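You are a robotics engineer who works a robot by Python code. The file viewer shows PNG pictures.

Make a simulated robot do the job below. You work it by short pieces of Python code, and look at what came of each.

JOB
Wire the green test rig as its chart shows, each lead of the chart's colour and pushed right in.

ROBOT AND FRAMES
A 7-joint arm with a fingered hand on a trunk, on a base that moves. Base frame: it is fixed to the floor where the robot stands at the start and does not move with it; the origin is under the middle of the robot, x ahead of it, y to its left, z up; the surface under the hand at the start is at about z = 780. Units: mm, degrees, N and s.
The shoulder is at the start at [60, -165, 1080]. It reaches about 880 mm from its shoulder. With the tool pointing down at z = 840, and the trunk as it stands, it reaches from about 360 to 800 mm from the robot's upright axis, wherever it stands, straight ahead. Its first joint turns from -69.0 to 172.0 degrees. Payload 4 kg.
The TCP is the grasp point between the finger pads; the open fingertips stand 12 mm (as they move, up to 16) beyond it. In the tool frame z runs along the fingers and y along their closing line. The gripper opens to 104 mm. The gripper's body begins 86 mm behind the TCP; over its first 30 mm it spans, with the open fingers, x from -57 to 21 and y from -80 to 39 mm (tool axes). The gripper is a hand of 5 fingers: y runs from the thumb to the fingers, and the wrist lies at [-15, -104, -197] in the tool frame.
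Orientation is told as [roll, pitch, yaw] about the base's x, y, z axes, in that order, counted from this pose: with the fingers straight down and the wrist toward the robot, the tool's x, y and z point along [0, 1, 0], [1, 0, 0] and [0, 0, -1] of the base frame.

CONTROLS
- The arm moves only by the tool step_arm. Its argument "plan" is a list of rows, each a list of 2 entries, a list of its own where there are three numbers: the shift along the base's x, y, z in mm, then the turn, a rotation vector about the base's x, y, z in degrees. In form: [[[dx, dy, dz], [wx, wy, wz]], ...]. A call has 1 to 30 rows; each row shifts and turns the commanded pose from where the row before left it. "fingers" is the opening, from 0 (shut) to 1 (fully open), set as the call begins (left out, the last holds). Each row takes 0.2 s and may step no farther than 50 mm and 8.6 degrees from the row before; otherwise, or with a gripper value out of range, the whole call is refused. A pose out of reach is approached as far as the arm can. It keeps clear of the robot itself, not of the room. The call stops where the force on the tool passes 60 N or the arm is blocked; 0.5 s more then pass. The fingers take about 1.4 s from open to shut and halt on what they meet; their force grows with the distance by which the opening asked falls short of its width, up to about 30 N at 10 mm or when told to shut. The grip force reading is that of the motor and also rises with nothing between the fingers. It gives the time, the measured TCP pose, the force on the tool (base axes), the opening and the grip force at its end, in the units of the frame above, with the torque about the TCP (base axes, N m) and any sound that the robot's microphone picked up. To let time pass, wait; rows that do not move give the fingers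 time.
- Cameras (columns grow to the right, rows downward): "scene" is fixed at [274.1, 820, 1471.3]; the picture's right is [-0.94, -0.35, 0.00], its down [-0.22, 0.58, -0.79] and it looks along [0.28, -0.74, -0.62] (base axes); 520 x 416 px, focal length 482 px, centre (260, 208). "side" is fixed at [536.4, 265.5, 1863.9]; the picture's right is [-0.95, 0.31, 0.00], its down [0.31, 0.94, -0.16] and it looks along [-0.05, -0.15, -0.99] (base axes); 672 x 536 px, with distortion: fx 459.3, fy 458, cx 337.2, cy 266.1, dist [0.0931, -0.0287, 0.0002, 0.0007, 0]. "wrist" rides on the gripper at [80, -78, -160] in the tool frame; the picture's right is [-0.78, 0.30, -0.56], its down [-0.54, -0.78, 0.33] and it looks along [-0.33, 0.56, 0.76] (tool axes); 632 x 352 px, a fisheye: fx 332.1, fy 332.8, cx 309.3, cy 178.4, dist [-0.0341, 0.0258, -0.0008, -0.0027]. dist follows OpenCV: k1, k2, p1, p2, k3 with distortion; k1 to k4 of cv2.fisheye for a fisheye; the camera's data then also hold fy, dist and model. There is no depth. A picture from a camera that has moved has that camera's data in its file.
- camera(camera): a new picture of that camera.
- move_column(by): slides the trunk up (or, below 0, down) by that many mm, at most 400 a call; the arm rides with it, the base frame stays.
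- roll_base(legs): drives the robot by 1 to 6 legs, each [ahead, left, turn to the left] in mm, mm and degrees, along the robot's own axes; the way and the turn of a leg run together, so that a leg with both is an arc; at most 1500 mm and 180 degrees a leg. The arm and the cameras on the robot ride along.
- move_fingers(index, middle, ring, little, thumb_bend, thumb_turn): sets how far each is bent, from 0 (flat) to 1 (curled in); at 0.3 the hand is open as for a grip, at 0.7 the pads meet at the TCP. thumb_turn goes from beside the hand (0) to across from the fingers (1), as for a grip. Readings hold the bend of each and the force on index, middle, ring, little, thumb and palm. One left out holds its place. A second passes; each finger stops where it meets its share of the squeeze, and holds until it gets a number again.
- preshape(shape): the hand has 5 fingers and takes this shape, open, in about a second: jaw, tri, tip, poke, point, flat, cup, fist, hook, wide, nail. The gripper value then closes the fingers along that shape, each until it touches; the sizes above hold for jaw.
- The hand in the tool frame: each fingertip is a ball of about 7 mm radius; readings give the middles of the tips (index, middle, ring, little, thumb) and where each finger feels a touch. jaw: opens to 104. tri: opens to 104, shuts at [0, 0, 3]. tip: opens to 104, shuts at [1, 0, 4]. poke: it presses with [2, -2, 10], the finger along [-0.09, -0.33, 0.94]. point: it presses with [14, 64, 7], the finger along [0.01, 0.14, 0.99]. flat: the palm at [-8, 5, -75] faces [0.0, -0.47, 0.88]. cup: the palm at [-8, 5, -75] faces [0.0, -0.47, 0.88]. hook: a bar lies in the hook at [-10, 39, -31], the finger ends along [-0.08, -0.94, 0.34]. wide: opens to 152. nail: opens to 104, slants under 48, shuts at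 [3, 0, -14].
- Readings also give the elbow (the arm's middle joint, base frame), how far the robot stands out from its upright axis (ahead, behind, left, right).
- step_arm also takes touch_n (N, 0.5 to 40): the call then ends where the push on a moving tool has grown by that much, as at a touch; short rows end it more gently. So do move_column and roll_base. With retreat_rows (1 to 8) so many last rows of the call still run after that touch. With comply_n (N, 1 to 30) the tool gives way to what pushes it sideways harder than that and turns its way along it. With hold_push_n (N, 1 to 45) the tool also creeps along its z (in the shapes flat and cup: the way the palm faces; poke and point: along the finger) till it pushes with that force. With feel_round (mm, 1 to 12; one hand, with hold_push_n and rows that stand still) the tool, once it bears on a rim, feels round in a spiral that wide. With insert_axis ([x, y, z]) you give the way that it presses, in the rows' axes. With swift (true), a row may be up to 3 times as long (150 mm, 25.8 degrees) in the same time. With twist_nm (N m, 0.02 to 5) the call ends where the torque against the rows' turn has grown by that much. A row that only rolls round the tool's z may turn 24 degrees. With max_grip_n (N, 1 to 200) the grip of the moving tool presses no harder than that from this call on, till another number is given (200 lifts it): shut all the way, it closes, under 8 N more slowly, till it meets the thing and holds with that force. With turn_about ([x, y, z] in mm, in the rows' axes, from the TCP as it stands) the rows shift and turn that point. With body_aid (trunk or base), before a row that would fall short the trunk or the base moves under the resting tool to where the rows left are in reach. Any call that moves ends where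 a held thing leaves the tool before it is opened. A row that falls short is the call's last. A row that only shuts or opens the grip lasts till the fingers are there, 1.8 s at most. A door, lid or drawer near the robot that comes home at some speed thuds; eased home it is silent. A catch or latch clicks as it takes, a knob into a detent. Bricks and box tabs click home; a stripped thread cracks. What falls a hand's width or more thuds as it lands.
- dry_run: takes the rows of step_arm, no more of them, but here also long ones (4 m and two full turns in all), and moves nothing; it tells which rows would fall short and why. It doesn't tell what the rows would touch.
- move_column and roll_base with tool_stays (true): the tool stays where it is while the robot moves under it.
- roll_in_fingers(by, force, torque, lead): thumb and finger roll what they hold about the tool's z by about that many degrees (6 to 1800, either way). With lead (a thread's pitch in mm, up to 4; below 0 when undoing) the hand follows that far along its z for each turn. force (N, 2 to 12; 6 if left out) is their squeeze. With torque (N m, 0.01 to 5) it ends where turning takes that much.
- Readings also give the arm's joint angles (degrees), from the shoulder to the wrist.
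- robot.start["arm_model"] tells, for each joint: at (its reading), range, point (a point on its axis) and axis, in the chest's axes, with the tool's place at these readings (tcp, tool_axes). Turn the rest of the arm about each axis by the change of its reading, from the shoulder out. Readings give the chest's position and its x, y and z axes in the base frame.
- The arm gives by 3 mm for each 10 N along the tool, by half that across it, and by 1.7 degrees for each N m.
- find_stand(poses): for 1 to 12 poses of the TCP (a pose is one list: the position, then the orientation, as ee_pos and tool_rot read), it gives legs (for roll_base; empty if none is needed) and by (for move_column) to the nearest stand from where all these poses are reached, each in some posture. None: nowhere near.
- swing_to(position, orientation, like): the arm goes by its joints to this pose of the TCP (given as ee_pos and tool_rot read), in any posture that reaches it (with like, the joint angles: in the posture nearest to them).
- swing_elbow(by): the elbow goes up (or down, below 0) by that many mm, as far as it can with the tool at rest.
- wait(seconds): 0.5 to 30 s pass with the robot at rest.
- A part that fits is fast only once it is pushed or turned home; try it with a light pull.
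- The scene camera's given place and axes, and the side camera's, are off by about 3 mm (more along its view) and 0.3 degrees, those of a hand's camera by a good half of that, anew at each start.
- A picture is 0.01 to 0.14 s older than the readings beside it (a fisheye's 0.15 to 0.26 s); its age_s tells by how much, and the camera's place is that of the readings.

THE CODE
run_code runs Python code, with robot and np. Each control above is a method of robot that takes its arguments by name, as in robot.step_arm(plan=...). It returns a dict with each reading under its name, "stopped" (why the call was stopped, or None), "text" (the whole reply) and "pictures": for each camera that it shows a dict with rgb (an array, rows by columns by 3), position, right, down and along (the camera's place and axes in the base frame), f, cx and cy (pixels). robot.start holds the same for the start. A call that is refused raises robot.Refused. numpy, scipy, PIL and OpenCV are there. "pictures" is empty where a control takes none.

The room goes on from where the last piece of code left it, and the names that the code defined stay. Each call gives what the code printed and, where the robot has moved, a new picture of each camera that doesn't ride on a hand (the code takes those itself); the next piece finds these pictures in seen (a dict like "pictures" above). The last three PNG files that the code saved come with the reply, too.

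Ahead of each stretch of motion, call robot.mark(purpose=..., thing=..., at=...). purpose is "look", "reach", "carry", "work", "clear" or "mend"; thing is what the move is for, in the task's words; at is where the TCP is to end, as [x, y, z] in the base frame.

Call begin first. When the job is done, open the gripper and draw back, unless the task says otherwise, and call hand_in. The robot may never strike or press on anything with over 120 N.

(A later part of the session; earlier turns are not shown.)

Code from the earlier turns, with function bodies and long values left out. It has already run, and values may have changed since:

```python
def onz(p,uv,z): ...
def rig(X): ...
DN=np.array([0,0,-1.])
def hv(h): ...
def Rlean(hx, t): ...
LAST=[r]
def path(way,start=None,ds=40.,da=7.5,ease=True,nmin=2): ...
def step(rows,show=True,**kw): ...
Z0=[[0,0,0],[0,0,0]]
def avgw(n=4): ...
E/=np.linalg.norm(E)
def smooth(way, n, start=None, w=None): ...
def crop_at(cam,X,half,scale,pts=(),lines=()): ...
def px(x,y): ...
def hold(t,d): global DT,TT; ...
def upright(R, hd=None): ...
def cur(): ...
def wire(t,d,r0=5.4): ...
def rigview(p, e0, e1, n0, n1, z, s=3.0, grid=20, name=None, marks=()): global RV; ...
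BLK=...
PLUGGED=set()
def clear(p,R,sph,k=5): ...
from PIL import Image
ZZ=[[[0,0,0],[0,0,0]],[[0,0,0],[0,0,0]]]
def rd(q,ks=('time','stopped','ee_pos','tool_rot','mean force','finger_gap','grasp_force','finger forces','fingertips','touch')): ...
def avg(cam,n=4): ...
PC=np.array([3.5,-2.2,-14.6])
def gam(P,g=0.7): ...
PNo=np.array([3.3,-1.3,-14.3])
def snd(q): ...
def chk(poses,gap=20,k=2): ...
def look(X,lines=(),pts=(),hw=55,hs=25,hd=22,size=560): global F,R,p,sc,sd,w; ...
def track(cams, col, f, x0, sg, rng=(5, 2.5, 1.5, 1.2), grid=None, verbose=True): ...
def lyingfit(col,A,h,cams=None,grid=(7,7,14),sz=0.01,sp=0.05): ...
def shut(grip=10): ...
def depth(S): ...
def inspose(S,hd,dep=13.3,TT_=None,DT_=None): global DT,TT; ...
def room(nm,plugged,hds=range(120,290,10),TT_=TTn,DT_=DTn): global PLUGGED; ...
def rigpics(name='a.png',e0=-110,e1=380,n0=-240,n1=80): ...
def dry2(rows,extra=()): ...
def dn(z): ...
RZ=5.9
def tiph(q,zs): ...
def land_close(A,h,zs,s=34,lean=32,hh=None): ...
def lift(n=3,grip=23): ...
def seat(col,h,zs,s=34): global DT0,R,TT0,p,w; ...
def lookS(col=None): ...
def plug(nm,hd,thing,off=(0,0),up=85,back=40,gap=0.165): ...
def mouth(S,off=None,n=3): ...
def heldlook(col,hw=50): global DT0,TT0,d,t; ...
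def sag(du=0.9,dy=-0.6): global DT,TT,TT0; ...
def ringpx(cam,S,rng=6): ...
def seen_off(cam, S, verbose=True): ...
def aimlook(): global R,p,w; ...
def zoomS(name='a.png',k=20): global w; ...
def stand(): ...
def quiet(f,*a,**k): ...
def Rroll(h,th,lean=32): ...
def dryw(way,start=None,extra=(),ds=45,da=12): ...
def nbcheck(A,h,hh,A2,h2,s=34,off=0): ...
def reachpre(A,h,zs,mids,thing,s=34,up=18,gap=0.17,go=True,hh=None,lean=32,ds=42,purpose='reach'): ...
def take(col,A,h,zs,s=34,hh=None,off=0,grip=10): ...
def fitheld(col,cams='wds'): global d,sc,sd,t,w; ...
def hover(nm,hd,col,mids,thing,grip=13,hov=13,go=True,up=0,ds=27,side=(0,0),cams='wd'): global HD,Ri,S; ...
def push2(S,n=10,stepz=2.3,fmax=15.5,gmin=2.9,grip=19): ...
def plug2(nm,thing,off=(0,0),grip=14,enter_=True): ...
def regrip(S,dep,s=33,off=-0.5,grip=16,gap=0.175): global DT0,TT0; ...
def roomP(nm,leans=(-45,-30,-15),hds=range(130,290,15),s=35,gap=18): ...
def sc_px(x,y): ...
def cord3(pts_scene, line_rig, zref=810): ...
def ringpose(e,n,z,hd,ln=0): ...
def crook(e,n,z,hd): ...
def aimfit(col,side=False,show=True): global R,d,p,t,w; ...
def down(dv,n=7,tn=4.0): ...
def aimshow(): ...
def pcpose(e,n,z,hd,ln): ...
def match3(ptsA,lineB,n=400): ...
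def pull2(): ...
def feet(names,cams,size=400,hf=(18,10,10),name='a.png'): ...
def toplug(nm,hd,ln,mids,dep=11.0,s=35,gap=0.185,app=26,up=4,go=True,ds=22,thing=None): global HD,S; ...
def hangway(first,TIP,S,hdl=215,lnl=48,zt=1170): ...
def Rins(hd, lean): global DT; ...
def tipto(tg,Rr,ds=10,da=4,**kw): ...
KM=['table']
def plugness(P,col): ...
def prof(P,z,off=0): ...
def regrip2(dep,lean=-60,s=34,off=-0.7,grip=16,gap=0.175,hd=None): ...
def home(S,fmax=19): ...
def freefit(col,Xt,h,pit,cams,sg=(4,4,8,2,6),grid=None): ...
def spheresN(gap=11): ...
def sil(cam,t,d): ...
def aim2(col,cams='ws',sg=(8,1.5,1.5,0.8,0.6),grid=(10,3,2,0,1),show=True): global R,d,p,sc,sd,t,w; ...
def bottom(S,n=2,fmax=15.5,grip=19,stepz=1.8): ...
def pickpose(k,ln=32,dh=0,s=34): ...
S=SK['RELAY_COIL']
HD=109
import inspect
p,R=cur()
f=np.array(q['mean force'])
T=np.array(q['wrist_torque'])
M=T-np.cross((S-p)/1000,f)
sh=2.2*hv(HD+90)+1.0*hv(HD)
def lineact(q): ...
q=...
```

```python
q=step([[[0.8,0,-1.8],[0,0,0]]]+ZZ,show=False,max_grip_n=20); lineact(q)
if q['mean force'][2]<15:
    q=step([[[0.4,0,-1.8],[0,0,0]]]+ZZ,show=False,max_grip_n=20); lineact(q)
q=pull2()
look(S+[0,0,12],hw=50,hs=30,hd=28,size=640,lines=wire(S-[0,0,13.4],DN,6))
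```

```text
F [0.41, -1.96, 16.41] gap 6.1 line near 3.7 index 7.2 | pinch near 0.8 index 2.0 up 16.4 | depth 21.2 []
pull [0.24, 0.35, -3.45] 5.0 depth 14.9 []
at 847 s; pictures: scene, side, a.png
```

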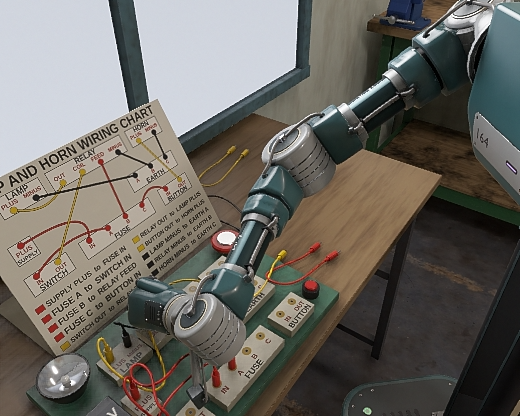

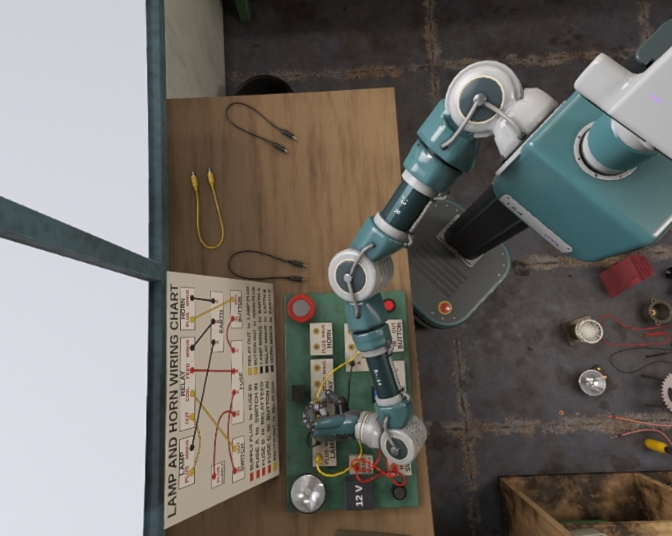

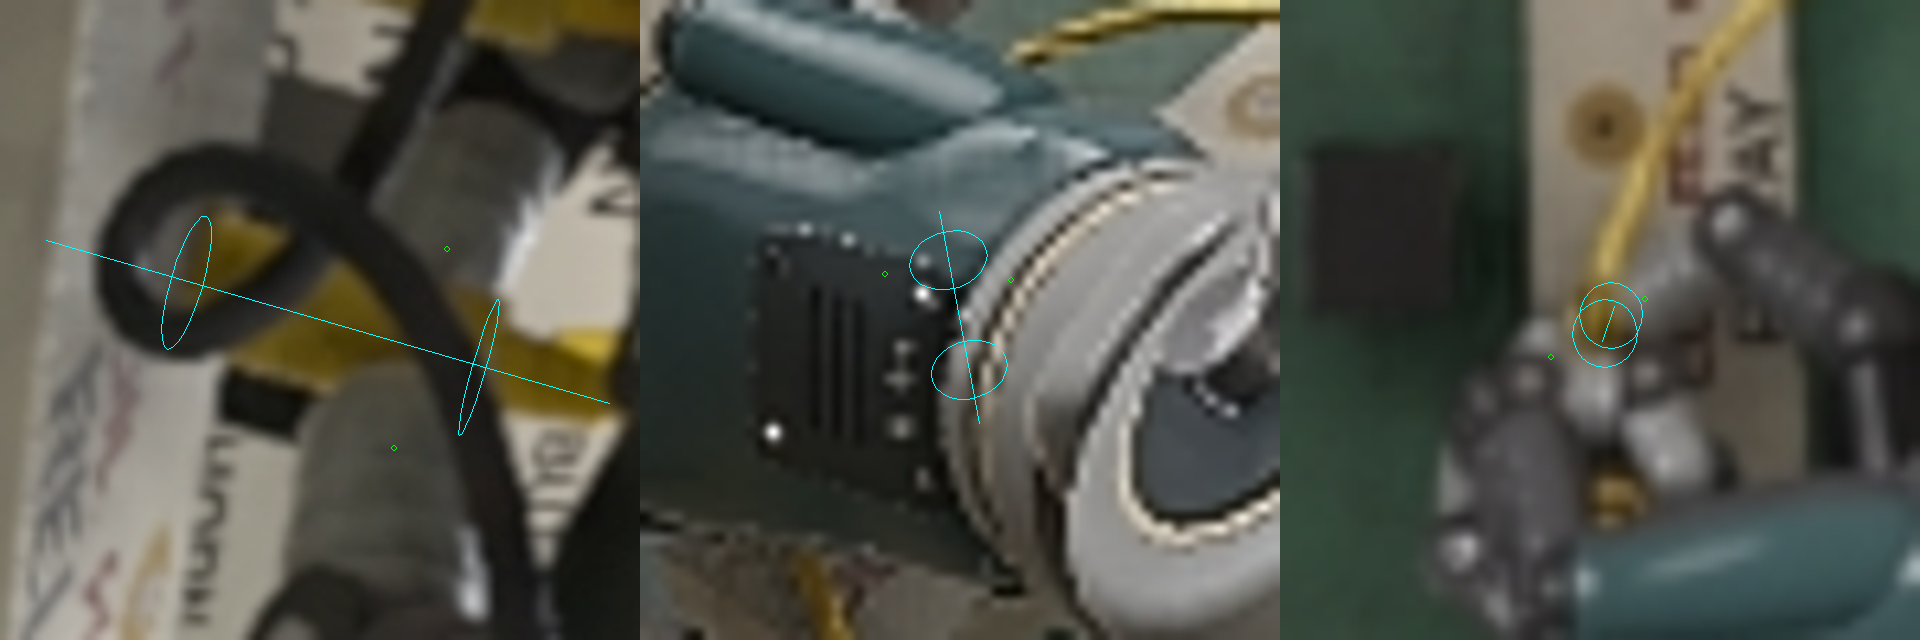

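```python
PLUGGED.add('RELAY_COIL')
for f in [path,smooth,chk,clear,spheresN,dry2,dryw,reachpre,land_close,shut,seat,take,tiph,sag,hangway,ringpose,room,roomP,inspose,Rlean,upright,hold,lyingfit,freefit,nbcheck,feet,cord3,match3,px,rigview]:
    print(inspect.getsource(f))
print(BLK)
rigpics('a.png',-280,380,-240,80)
```

```text
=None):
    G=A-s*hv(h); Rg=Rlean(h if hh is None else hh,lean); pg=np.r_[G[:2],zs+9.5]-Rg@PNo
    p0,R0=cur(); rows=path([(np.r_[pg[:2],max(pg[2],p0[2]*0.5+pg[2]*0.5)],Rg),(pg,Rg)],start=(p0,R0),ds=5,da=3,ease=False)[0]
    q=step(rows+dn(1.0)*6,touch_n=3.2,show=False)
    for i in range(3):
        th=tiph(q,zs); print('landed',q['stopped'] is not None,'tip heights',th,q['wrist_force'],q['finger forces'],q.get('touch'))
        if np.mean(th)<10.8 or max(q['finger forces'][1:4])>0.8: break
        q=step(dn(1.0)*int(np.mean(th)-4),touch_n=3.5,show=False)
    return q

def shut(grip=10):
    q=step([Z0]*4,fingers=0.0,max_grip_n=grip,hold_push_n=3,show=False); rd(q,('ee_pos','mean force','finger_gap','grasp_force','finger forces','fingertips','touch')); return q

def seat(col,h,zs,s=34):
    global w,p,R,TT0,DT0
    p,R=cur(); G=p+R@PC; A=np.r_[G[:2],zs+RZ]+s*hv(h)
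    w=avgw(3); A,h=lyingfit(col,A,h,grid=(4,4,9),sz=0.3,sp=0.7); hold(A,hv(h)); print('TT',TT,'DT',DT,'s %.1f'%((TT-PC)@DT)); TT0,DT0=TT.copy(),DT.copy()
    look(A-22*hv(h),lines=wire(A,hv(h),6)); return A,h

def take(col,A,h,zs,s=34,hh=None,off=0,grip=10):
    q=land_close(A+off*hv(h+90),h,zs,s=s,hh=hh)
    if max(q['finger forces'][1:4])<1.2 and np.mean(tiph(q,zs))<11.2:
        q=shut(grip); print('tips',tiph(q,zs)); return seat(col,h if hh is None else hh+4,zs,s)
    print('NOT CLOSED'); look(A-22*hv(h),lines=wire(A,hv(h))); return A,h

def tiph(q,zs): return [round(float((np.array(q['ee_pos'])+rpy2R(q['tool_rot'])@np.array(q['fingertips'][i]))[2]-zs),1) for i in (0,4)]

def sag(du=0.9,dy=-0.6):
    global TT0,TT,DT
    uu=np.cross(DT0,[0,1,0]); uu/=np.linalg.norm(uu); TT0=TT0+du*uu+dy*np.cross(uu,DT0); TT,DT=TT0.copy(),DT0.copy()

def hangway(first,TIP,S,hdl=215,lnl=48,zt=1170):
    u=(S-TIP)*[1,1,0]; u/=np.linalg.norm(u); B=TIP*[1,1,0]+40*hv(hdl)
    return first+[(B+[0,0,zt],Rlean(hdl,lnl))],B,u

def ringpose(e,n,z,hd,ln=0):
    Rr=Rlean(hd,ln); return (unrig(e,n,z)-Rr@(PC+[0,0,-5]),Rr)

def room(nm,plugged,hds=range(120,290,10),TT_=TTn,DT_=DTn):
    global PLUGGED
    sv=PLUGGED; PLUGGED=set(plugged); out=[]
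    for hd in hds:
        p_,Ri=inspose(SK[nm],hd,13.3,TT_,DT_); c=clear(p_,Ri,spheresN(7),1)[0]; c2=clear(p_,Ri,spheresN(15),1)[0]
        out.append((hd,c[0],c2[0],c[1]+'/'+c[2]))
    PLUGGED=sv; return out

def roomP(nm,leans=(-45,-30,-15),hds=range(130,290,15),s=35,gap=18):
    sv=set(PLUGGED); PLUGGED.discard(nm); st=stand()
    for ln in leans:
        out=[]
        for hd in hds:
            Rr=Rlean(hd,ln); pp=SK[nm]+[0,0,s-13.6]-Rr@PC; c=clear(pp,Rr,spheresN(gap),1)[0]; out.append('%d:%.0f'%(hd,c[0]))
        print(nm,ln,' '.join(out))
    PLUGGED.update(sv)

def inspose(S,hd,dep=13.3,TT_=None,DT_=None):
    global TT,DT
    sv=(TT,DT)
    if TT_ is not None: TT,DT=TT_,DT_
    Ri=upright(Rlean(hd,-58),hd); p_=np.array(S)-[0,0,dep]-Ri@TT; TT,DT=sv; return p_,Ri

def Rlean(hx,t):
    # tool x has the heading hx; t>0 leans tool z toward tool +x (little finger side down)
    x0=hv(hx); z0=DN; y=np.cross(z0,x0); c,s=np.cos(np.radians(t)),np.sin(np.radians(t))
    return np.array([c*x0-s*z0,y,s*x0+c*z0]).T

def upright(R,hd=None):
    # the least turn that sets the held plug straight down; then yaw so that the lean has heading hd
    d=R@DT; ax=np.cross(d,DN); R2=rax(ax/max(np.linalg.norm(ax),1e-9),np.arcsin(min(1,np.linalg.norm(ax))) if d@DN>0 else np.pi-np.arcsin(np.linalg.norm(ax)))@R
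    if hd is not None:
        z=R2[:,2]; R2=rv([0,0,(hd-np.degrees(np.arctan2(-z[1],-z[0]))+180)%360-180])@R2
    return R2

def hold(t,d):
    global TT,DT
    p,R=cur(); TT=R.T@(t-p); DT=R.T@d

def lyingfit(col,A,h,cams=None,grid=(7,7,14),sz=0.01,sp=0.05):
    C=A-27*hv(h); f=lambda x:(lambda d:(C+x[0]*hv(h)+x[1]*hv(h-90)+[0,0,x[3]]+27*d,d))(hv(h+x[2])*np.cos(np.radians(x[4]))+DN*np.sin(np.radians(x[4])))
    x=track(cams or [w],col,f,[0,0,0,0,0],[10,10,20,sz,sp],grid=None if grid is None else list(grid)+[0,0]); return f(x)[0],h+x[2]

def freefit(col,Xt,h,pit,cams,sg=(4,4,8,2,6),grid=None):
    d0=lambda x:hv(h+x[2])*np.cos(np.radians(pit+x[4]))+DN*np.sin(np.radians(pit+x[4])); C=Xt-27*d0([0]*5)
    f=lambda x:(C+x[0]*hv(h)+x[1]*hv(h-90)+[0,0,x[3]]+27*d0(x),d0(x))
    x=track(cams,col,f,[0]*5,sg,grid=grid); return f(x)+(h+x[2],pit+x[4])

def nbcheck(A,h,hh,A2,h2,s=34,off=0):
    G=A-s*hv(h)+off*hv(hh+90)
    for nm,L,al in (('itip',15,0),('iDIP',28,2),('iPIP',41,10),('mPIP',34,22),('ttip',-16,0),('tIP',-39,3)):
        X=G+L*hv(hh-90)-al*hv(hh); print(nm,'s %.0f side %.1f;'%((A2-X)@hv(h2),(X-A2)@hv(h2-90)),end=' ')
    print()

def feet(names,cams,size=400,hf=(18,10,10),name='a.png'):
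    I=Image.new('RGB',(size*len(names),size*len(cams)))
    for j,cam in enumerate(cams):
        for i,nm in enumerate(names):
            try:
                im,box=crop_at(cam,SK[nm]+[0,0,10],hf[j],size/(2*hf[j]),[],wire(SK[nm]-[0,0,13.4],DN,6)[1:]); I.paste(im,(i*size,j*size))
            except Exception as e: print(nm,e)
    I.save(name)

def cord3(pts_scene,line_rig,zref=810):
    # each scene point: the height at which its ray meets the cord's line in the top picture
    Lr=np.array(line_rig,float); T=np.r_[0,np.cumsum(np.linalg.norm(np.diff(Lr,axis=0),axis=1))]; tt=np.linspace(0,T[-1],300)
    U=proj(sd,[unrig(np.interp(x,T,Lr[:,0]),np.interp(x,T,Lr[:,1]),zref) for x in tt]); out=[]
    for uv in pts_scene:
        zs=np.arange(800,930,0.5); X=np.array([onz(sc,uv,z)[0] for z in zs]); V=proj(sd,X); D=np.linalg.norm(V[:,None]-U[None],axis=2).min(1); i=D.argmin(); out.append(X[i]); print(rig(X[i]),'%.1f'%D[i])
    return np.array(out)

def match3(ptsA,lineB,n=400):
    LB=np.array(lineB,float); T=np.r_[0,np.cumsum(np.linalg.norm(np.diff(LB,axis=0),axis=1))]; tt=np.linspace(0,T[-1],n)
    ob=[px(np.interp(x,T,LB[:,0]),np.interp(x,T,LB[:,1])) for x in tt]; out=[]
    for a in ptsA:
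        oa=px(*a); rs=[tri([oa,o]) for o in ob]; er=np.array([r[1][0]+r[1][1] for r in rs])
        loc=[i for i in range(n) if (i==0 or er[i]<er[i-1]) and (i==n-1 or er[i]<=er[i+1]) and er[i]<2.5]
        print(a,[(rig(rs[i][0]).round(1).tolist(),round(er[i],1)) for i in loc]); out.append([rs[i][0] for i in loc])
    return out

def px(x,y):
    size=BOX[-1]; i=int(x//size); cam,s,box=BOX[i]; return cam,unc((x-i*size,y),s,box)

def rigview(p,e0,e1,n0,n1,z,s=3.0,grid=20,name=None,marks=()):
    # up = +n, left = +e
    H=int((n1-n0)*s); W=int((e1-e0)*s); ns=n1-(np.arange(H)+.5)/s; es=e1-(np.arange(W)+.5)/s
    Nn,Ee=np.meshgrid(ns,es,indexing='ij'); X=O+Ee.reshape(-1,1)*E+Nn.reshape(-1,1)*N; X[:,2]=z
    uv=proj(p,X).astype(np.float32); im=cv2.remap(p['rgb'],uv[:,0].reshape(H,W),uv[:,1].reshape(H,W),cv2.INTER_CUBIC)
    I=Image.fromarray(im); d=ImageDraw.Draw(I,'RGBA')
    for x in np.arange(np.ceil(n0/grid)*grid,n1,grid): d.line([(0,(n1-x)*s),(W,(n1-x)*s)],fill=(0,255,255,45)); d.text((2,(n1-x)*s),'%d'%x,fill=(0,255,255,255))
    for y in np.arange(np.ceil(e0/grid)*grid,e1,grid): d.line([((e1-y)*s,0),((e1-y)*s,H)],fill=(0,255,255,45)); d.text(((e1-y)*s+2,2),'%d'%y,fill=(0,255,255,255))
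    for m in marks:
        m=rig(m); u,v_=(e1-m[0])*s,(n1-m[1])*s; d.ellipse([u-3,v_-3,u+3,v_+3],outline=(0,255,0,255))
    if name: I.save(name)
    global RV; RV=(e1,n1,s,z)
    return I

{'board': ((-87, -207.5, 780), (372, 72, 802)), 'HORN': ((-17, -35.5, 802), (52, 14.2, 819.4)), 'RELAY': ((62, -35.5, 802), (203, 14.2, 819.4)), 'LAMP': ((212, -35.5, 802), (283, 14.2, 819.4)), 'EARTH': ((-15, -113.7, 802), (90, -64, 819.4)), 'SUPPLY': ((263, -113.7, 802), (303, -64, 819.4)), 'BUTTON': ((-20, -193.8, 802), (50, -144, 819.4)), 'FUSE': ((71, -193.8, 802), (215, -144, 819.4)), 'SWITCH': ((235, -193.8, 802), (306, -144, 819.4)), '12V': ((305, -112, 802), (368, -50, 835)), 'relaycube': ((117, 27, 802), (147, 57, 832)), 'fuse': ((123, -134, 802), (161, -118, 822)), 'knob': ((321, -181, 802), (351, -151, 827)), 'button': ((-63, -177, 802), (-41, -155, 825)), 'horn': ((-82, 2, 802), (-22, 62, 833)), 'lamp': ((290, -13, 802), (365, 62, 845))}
at 847 s; pictures: none, as the robot has not moved
```

```python
sc=avg('scene',4); sd=avg('side',4)
a=Image.fromarray(gam(sc,0.85)['rgb']).crop((90,226,350,416)).resize((1040,760),Image.LANCZOS); a.save('a.png')
rigview(gam(sd,0.8),-280,380,-260,80,830,s=2.8,grid=50,name='b.png')
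```

```text
at 847 s; pictures: a.png, b.png
```

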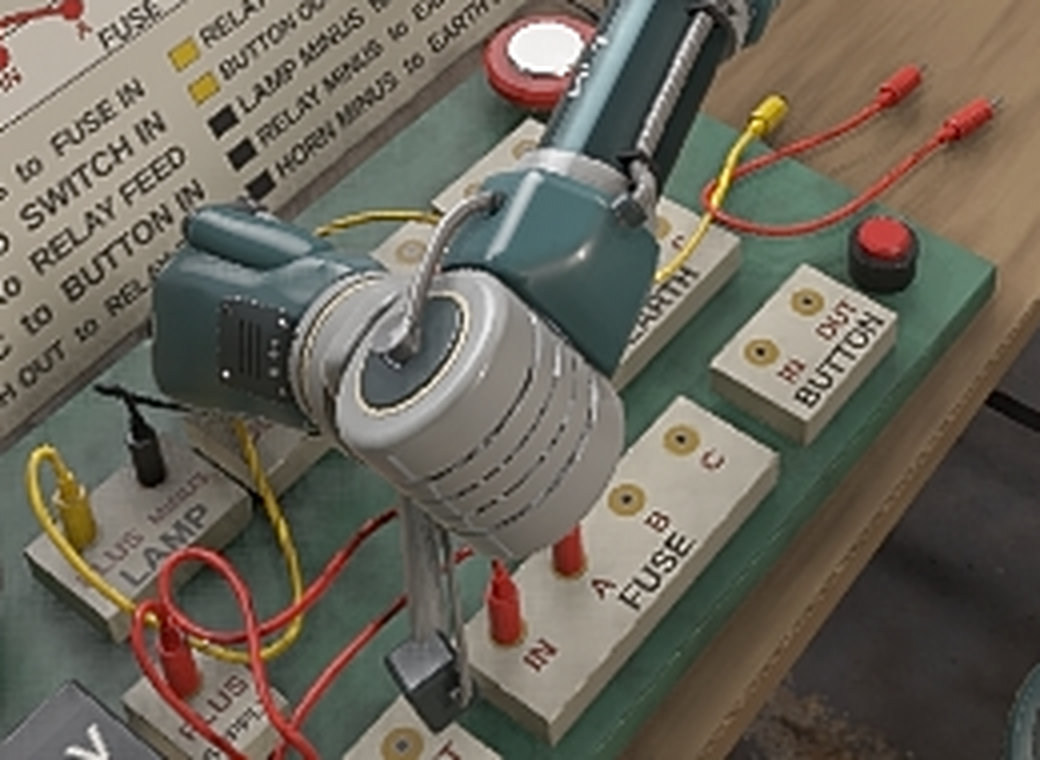

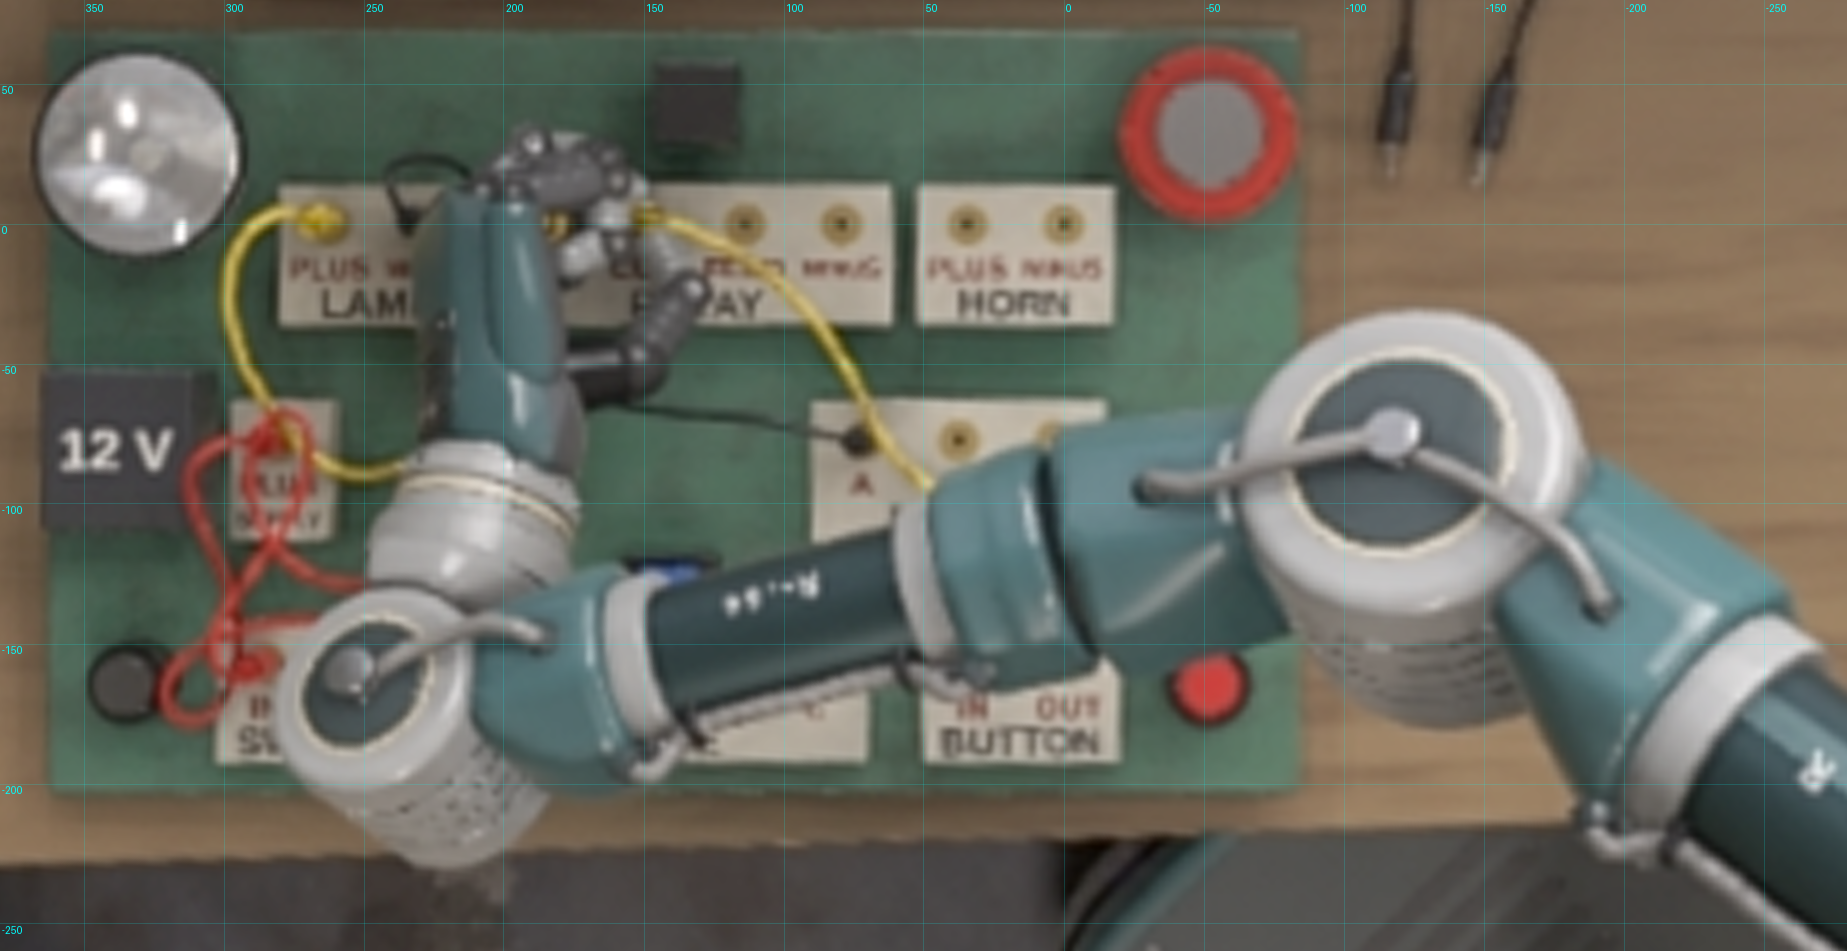

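```python
sc=avg('scene',10)
def scp(x,y,z): return onz(sc,np.array([90+x/4-0.375,226+y/4-0.375]),z)[0]
a=scp(1003,101,783); b=scp(943,135,786); hA=np.degrees(np.arctan2(*(a-b)[1::-1]))%360; print(rig(a),rig(b),hA,RZ)
A,hA=lyingfit('red',np.r_[a[:2],780+RZ],hA,cams=[sc],grid=(5,4,9)); print(A,rig(A),hA)
a=scp(932,66,783); b=scp(878,101,786); hB=np.degrees(np.arctan2(*(a-b)[1::-1]))%360
B,hB=lyingfit('red',np.r_[a[:2],780+RZ],hB,cams=[sc],grid=(5,4,9)); print(B,rig(B),hB)
im,box=crop_at(gam(sc,0.85),(A+B)/2+60*E,50,9,[],wire(A,hv(hA),6)+wire(B,hv(hB),6)); im.save('a.png')
nbcheck(A,hA,hA,B,hB)
print(room('FUSE_B',PLUGGED,hds=range(100,240,10)))
print(room('RELAY_FEED',PLUGGED,hds=range(100,240,10)))
```

```text
[-201.76 -146.83  783.  ] [-158.83 -136.38  786.  ] 240.01861112868608 5.9
edges [0] rms 0.00 x [ 0.  0. -0.  0.  0.] sd [10.   10.   20.    0.01  0.05] bias [0.]
[379.5   79.23 785.9 ] [-201.76 -146.83  785.9 ] 240.01861112868608
edges [0] rms 0.00 x [0. 0. 0. 0. 0.] sd [10.   10.   20.    0.01  0.05] bias [0.]
[420.68  66.05 785.9 ] [-202.85 -103.61  785.9 ] 244.65705831061138
itip s 29 side 55.1; iDIP s 32 side 67.9; iPIP s 41 side 80.2; mPIP s 53 side 72.2; ttip s 27 side 24.2; tIP s 28 side 1.0; 
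[(100, -1.1, -1.1, 'iMCP/FUSE_IN'), (110, 1.7, 1.5, 'iP1/FUSE_IN'), (120, 0.6, 0.1, 'iPIP/FUSE_A'), (130, -4.4, -2.6, 'iPIP/FUSE_A'), (140, -7.2, -7.2, 'mPIP/FUSE_A'), (150, -7.8, -11.6, 'iDIP/FUSE_A'), (160, -5.3, -8.1, 'iDIP/FUSE_A'), (170, -0.7, -2.3, 'iDIP/FUSE_A'), (180, 4.4, 3.5, 'iDIP/FUSE_A'), (190, 9.6, 9.2, 'iDIP/FUSE_A'), (200, 12.1, 11.9, 'ttip/FUSE'), (210, 12.1, 11.9, 'ttip/FUSE'), (220, 4.0, 4.0, 'cam/button'), (230, 0.4, 0.4, 'cam/button')]
[(100, -0.9, -0.9, 'iMCP/RELAY_OUT'), (110, -7.7, -7.7, 'cam/FUSE_IN'), (120, -0.3, -1.5, 'iP1/RELAY_OUT'), (130, -3.7, -2.6, 'iPIP/RELAY_COIL'), (140, -7.0, -7.2, 'mPIP/RELAY_COIL'), (150, -8.6, -12.3, 'iDIP/RELAY_COIL'), (160, -5.9, -8.4, 'iDIP/RELAY_COIL'), (170, -1.1, -2.6, 'iDIP/RELAY_COIL'), (180, 4.0, 3.2, 'iDIP/RELAY_COIL'), (190, 5.8, 5.8, 'palm2/EARTH_A'), (200, 11.0, 11.0, 'palm2/EARTH_A'), (210, 8.4, 8.4, 'iMCP/EARTH_A'), (220, 5.7, 5.7, 'iMCP/EARTH_A'), (230, -9.4, -9.4, 'cam/horn')]
at 847 s; pictures: a.png
```

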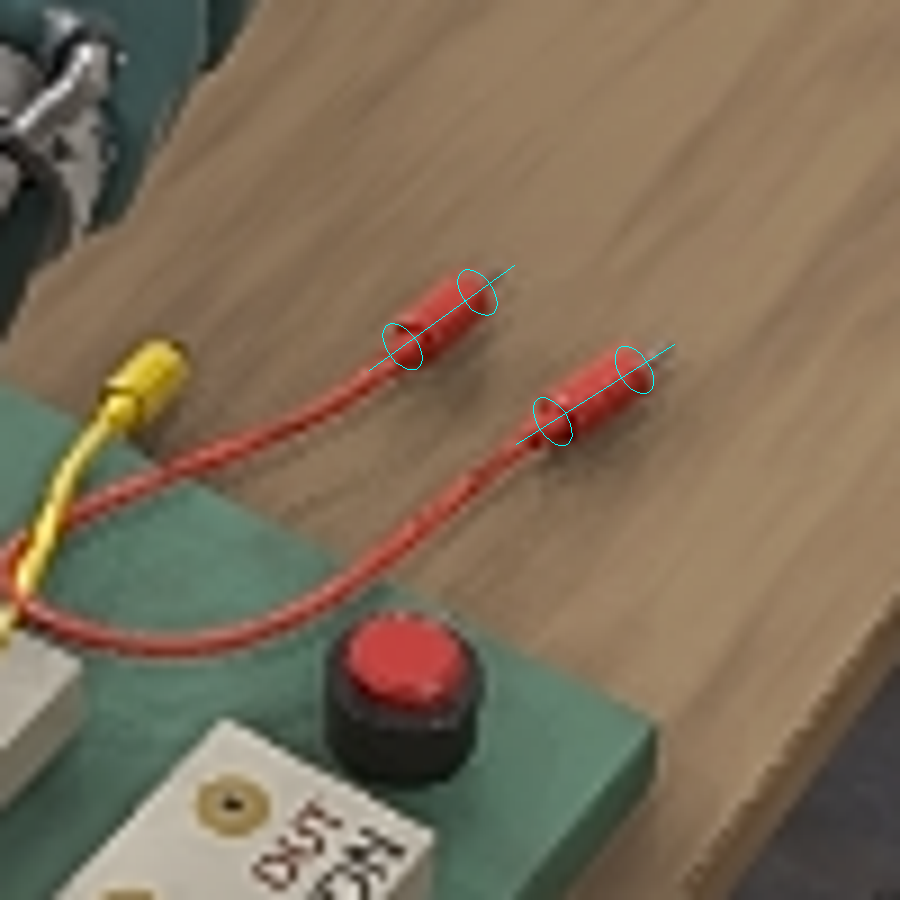

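```python
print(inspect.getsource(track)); print(KM)
for ln in (32,25):
    Rg=Rlean(hA,ln); G=A-34*hv(hA); pg=np.r_[G[:2],780+8.5]-Rg@PNo
    out=[]
    for nm,(c,rad) in spheresN(18).items():
        X=pg+Rg@np.array(c); s_=np.clip((B-X)@hv(hB),13,42); dd=np.linalg.norm(X-(B-s_*hv(hB)))-rad-6
        out.append((round(dd,1),nm,round(X[2]-rad-780,1)))
    print(ln,sorted(out)[:4],clear(pg,Rg,spheresN(18),4))
```

```text
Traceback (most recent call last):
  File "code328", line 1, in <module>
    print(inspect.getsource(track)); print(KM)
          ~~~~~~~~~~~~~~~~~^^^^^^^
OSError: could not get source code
at 847 s; pictures: none, as the robot has not moved
```

```python
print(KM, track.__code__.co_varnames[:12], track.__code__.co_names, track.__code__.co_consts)
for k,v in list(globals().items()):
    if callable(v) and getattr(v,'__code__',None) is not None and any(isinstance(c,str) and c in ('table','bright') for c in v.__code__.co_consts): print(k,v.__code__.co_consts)
for ln in (32,25):
    Rg=Rlean(hA,ln); G=A-34*hv(hA); pg=np.r_[G[:2],780+8.5]-Rg@PNo
    out=[]
    for nm,(c,rad) in spheresN(18).items():
        X=pg+Rg@np.array(c); s_=np.clip((B-X)@hv(hB),13,42); dd=np.linalg.norm(X-(B-s_*hv(hB)))-rad-6
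        out.append((round(dd,1),nm,round(X[2]-rad-780,1)))
    print(ln,sorted(out)[:4],clear(pg,Rg,spheresN(18),4))
```

```text
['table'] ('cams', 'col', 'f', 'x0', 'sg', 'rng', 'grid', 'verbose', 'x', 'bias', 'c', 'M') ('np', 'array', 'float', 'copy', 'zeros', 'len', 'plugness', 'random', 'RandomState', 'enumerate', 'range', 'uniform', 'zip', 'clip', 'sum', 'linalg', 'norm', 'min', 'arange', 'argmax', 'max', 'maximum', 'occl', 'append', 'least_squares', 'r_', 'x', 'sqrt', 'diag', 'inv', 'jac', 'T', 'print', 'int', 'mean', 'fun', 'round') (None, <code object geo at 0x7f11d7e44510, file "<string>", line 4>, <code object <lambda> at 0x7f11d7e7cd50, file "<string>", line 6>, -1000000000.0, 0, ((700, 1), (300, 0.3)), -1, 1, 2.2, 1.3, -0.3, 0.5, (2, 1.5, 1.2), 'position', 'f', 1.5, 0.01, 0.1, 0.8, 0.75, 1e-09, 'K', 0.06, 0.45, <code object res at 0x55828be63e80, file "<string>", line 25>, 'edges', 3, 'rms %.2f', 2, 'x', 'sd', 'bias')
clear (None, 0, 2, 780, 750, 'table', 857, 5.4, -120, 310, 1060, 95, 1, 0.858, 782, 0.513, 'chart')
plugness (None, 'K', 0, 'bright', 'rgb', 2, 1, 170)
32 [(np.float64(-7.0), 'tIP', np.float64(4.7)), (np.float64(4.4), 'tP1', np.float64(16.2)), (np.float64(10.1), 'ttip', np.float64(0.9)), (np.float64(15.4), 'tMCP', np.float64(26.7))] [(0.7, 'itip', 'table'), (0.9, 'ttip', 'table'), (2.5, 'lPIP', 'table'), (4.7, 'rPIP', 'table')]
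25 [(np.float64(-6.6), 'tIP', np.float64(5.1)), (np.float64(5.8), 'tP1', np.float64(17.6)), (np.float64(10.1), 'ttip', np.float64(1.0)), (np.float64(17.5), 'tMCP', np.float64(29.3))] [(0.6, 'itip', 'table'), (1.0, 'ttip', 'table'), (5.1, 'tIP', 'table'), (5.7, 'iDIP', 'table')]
at 847 s; pictures: none, as the robot has not moved
```

```python
p,R=cur(); up1=p+5*hv(HD)+[0,0,14]; up2=p+14*hv(HD)+[0,0,50]; up3=p+12*hv(HD+40)+[0,0,105]
rows,poses=path([(up1,R),(up2,R),(up3,Rlean(HD+6,-50))],ds=16,da=5); print(len(rows)); print(dry2(rows))
robot.mark(purpose='clear',thing='yellow plug in RELAY COIL',at=up3.tolist())
q=step([[[0,0,-1.2],[0,0,0]],Z0],fingers=0.175,show=False)
q=step(rows[:4],show=False); w1=avgw(3); rd(q,('stopped','wrist_force','finger forces'))
q=step(rows[4:]+[Z0],show=False); rd(q,('stopped','wrist_force','finger forces'))
w=avgw(5); sc=avg('scene',4); sd=avg('side',3)
feet(['RELAY_COIL','RELAY_OUT','LAMP_MINUS','EARTH_A'],[gam(w,0.7),gam(sc,0.8)],hf=(30,14))
```

```text
7
True
stopped None; wrist_force [0.3, -0.4, 0.8]; finger forces [0.1, 0.0, 0.0, 0.0, 0.0, 0.0]
stopped None; wrist_force [0.5, -0.3, -0.3]; finger forces [0.0, 0.0, 0.0, 0.1, 0.0, 0.0]
at 852 s; pictures: scene, side, a.png
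```

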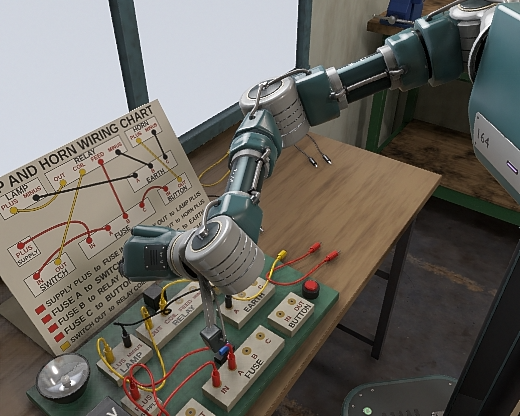

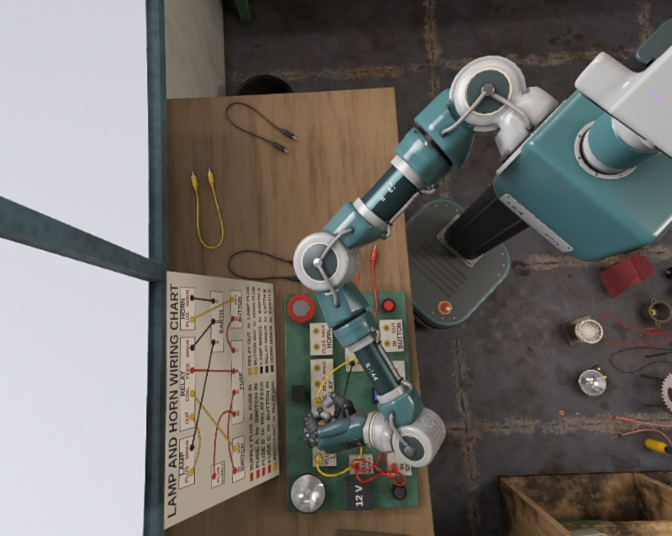

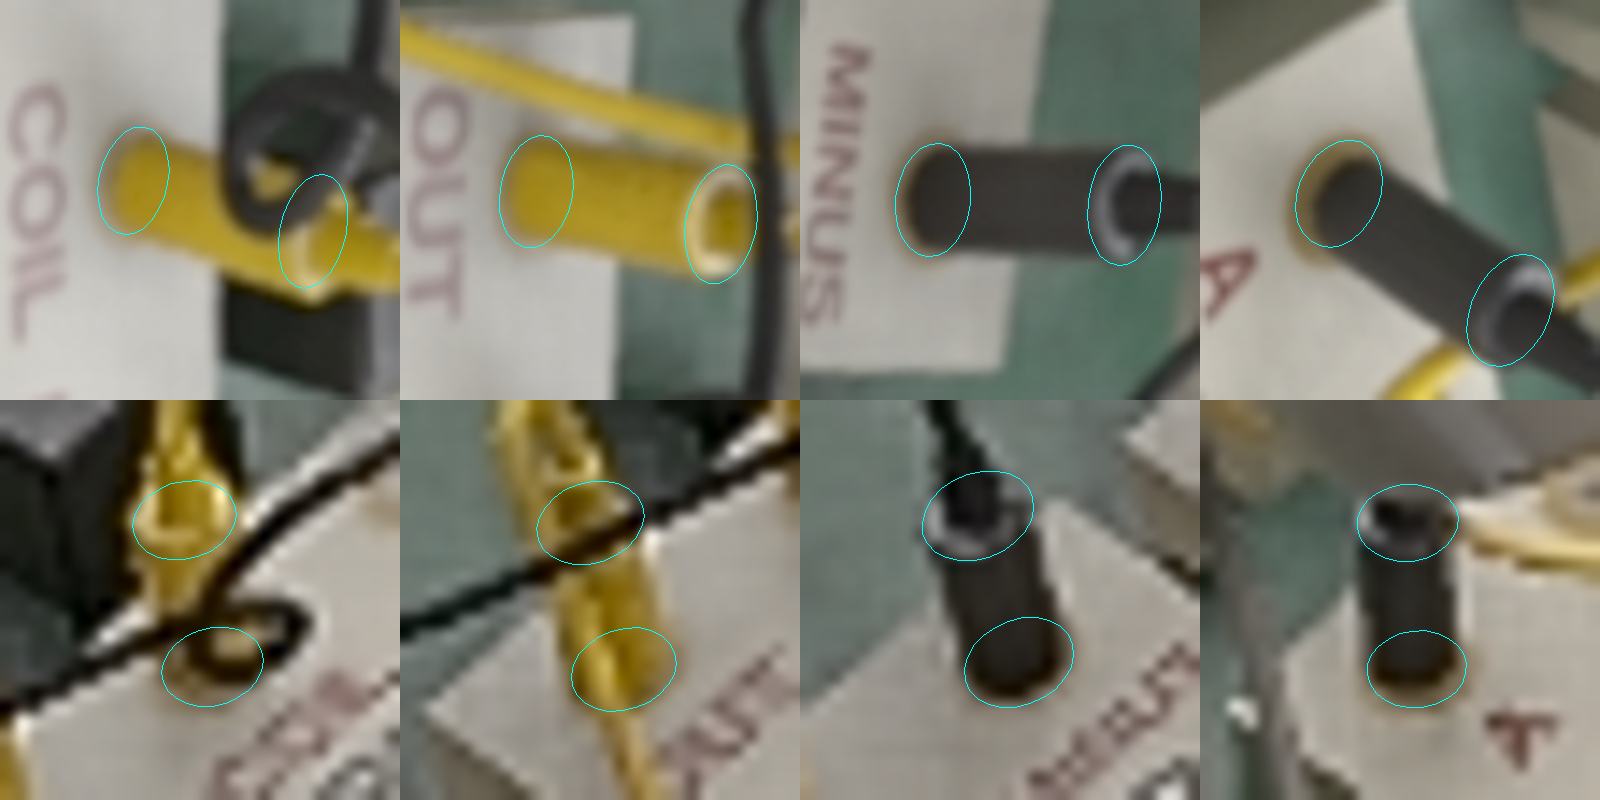

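```python
A,hA=lyingfit('R',A,hA,cams=[sc,sd],grid=(5,4,9),sz=1.5,sp=4); print(A,rig(A),hA)
B,hB=lyingfit('R',B,hB,cams=[sc],grid=(5,4,9)); print(B,rig(B),hB)
mids=[pcpose(60,-70,965,160,-20),pcpose(-90,-125,935,205,18)]
ok=reachpre(A,hA,780,mids,'front plug of the red lead',s=24,up=22,gap=0.185,hh=hA-16,lean=30,go=False)
```

```text
edges [32, 32] rms 0.25 x [-0.6   0.48  3.75  0.77  2.11] sd [0.74 0.37 1.49 0.69 2.58] bias [-0.01 -0.47]
[380.95  79.17 785.68] [-201.41 -145.43  785.68] 243.76624193316863
edges [32] rms 0.26 x [-1.22  0.36  4.38 -0.   -0.  ] sd [1.01 0.46 1.86 0.01 0.05] bias [0.12]
[422.78  66.5  785.9 ] [-201.84 -101.72  785.9 ] 249.03334464929395
least clearance [((21.1, 'lPIP', 'board'), 19), ((31.6, 'lPIP', 'board'), 18), ((59.1, 'lPIP', 'button'), 17)]
20 rows; landed [(0.7, 'itip', 'table'), (1.0, 'ttip', 'table'), (4.5, 'lPIP', 'table'), (4.9, 'tIP', 'table')]
at 852 s; pictures: scene, side
```

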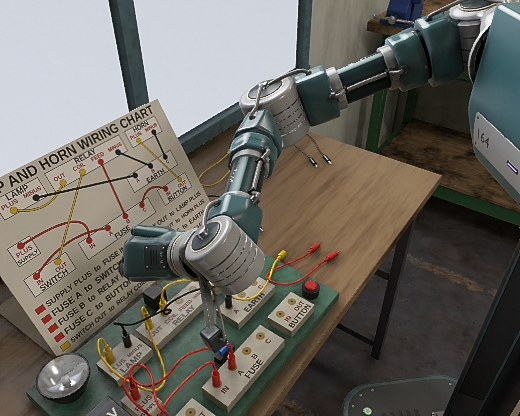

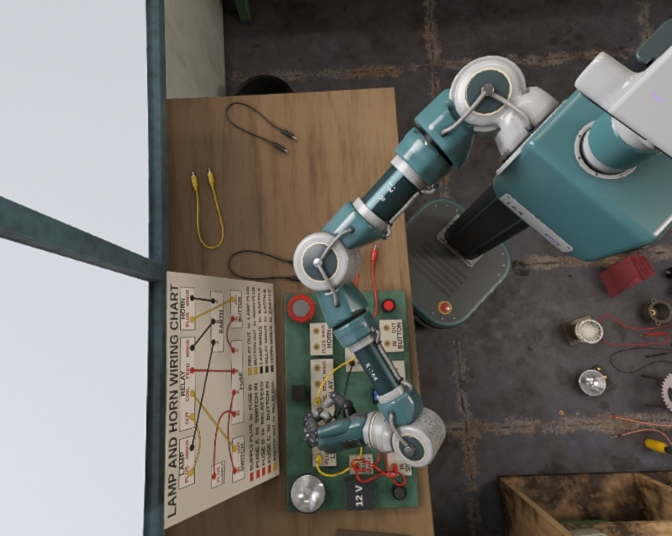

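```python
G=A-34*hv(hA); Rg=Rlean(hA-4,30); pg=np.r_[G[:2],788.5]-Rg@PNo
way=mids+[(pg+[0,0,45],Rg),(pg,Rg),pcpose(-185,-115,860,240,40),pcpose(-215,-30,940,240,46),pcpose(-205,-20,1170,225,48),pcpose(-170,-120,1170,215,48),pcpose(-60,-140,1020,195,20),pcpose(90,-150,900,140,-40)]
ok,d_,n_=dryw(way); print(ok,'' if ok else d_['text'][:600])
reachpre(A,hA,780,mids,'front plug of the red lead',s=24,up=22,gap=0.185,hh=hA-16,lean=30)
w=avgw(5); sd=avg('side',3); sc=avg('scene',3)
A,hA=lyingfit('R',A,hA,cams=[w,sc],grid=(4,4,6),sz=1.5,sp=4); print(A,rig(A),hA)
B,hB=lyingfit('R',B,hB,cams=[w,sc],grid=(4,4,6),sz=1.5,sp=4); print(B,rig(B),hB)
look(A-22*hv(hA),lines=wire(A,hv(hA),6)+wire(B,hv(hB),6),hw=110,hs=40,hd=36,size=640)
```

```text
True 
least clearance [((21.1, 'lPIP', 'board'), 19), ((31.6, 'lPIP', 'board'), 18), ((59.1, 'lPIP', 'button'), 17)]
20 rows; landed [(0.7, 'itip', 'table'), (1.0, 'ttip', 'table'), (4.5, 'lPIP', 'table'), (4.9, 'tIP', 'table')]
time 856.5; stopped None; ee_pos [387.3, 100.9, 797.2]; tool_rot [30.1, -0.1, 138.1]; mean force [0.15, 0.12, -0.24]; finger_gap 19.2; joint angles [44.7, 57.2, -80.9, 106.0, 105.5, -76.4, -61.9]
edges [15, 0] rms 0.45 x [ 0.85  0.39  1.54  0.05 -1.06] sd [0.54 0.8  1.73 1.5  3.75] bias [-0.01  0.  ]
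[380.89  78.28 786.23] [-202.29 -145.24  786.23] 245.30321138399364
edges [0, 0] rms 0.00 x [0. 0. 0. 0. 0.] sd [10.  10.  20.   1.5  4. ] bias [0. 0.]
[422.78  66.5  785.9 ] [-201.84 -101.72  785.9 ] 249.03334464929395
at 857 s; pictures: scene, side, a.png
```

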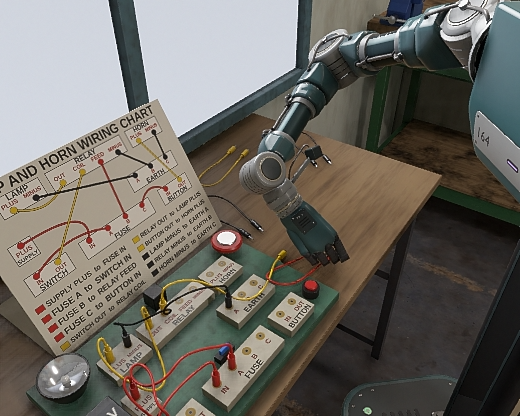

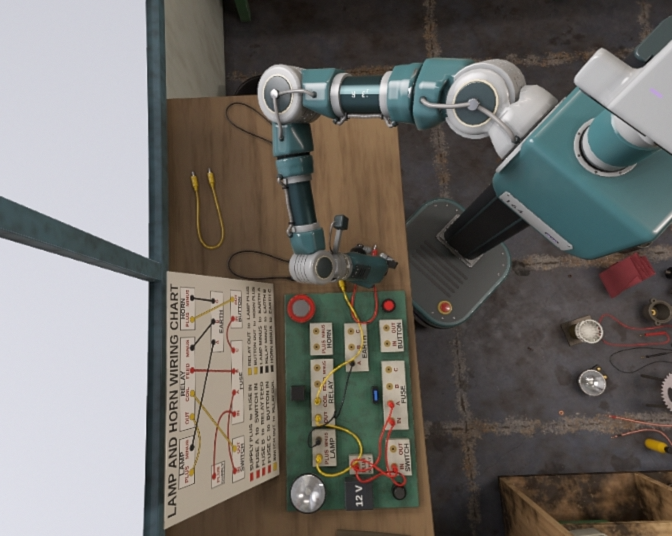

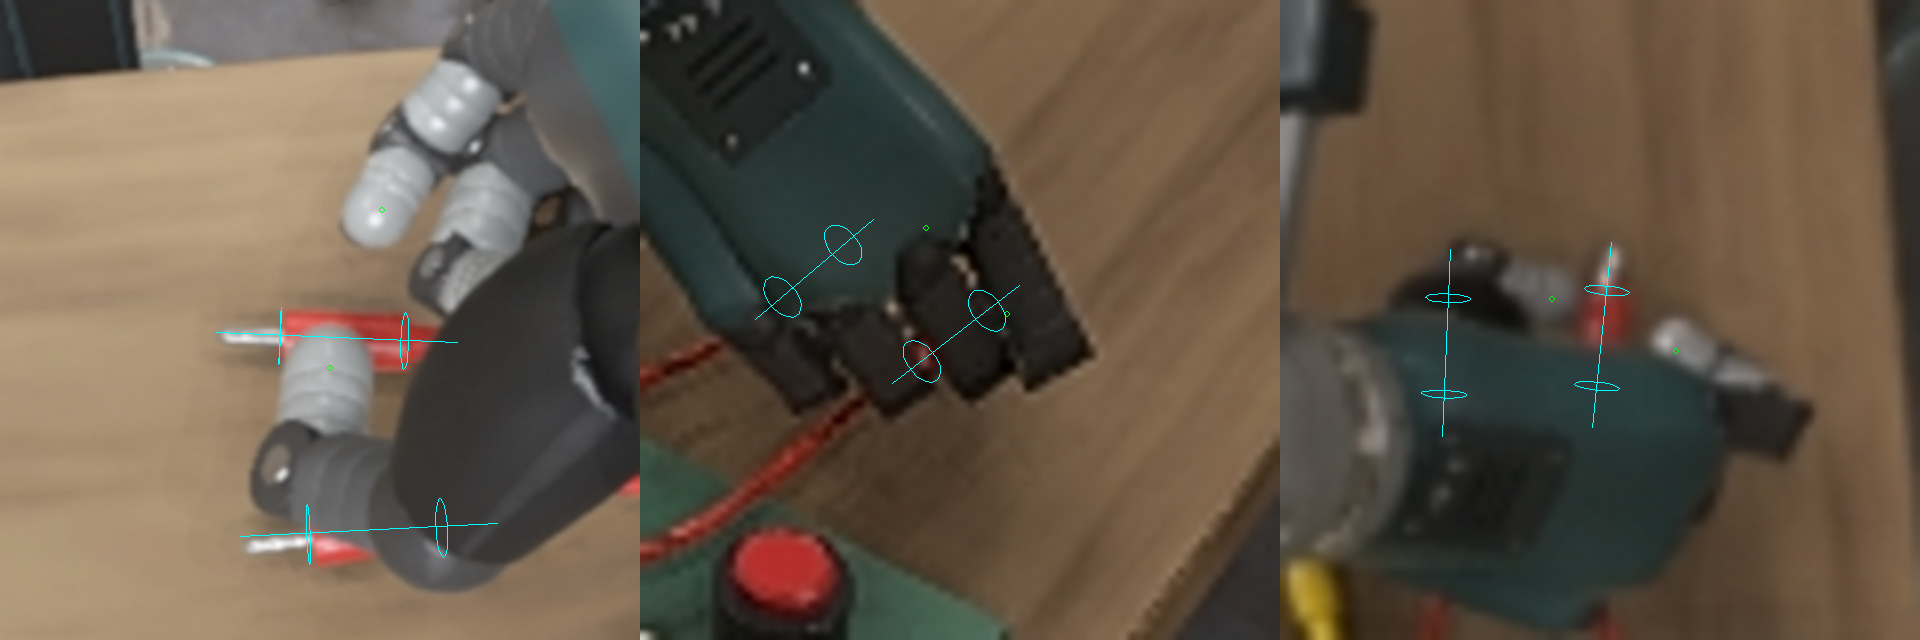

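```python
def pinchpose(A,h,z,s,hh,lean=30):
    G=A-s*hv(h); Rg=Rlean(hh,lean); return (np.r_[G[:2],z]-Rg@PNo,Rg)
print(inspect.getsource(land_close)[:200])
robot.mark(purpose='reach',thing='front plug of the red lead',at=pinchpose(A,hA,788.5,34,hA-5)[0].tolist())
rows=path([pinchpose(A,hA,793,24,hA-16),pinchpose(A,hA,791.5,29,hA-11),pinchpose(A,hA,791,34,hA-5)],ds=6,da=3,ease=False)[0]
q=step(rows,touch_n=3,show=False); rd(q,('stopped','wrist_force','finger forces','touch'))
q=step(dn(1.0)*6,touch_n=3.2,show=False); print(q['stopped'],tiph(q,780),q['finger forces'],q['touch'])
if max(q['finger forces'][1:4])<1.2 and np.mean(tiph(q,780))<11.2:
    q=shut(10); print(tiph(q,780)); A,hA=seat('R',hA-1,780,34)
else: look(A-22*hv(hA),lines=wire(A,hv(hA),6))
```

```text
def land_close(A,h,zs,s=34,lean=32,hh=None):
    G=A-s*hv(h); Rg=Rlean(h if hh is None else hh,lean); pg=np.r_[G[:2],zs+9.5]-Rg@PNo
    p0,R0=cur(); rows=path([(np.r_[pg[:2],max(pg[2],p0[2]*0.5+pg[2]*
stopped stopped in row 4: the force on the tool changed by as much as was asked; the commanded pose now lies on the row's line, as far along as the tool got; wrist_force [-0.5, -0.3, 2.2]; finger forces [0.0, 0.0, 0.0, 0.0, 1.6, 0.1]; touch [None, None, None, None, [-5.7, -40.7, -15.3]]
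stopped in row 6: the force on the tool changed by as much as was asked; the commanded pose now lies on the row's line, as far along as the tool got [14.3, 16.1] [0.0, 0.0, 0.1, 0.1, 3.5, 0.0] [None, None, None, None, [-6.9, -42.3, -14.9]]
at 860 s; pictures: scene, side, a.png
```

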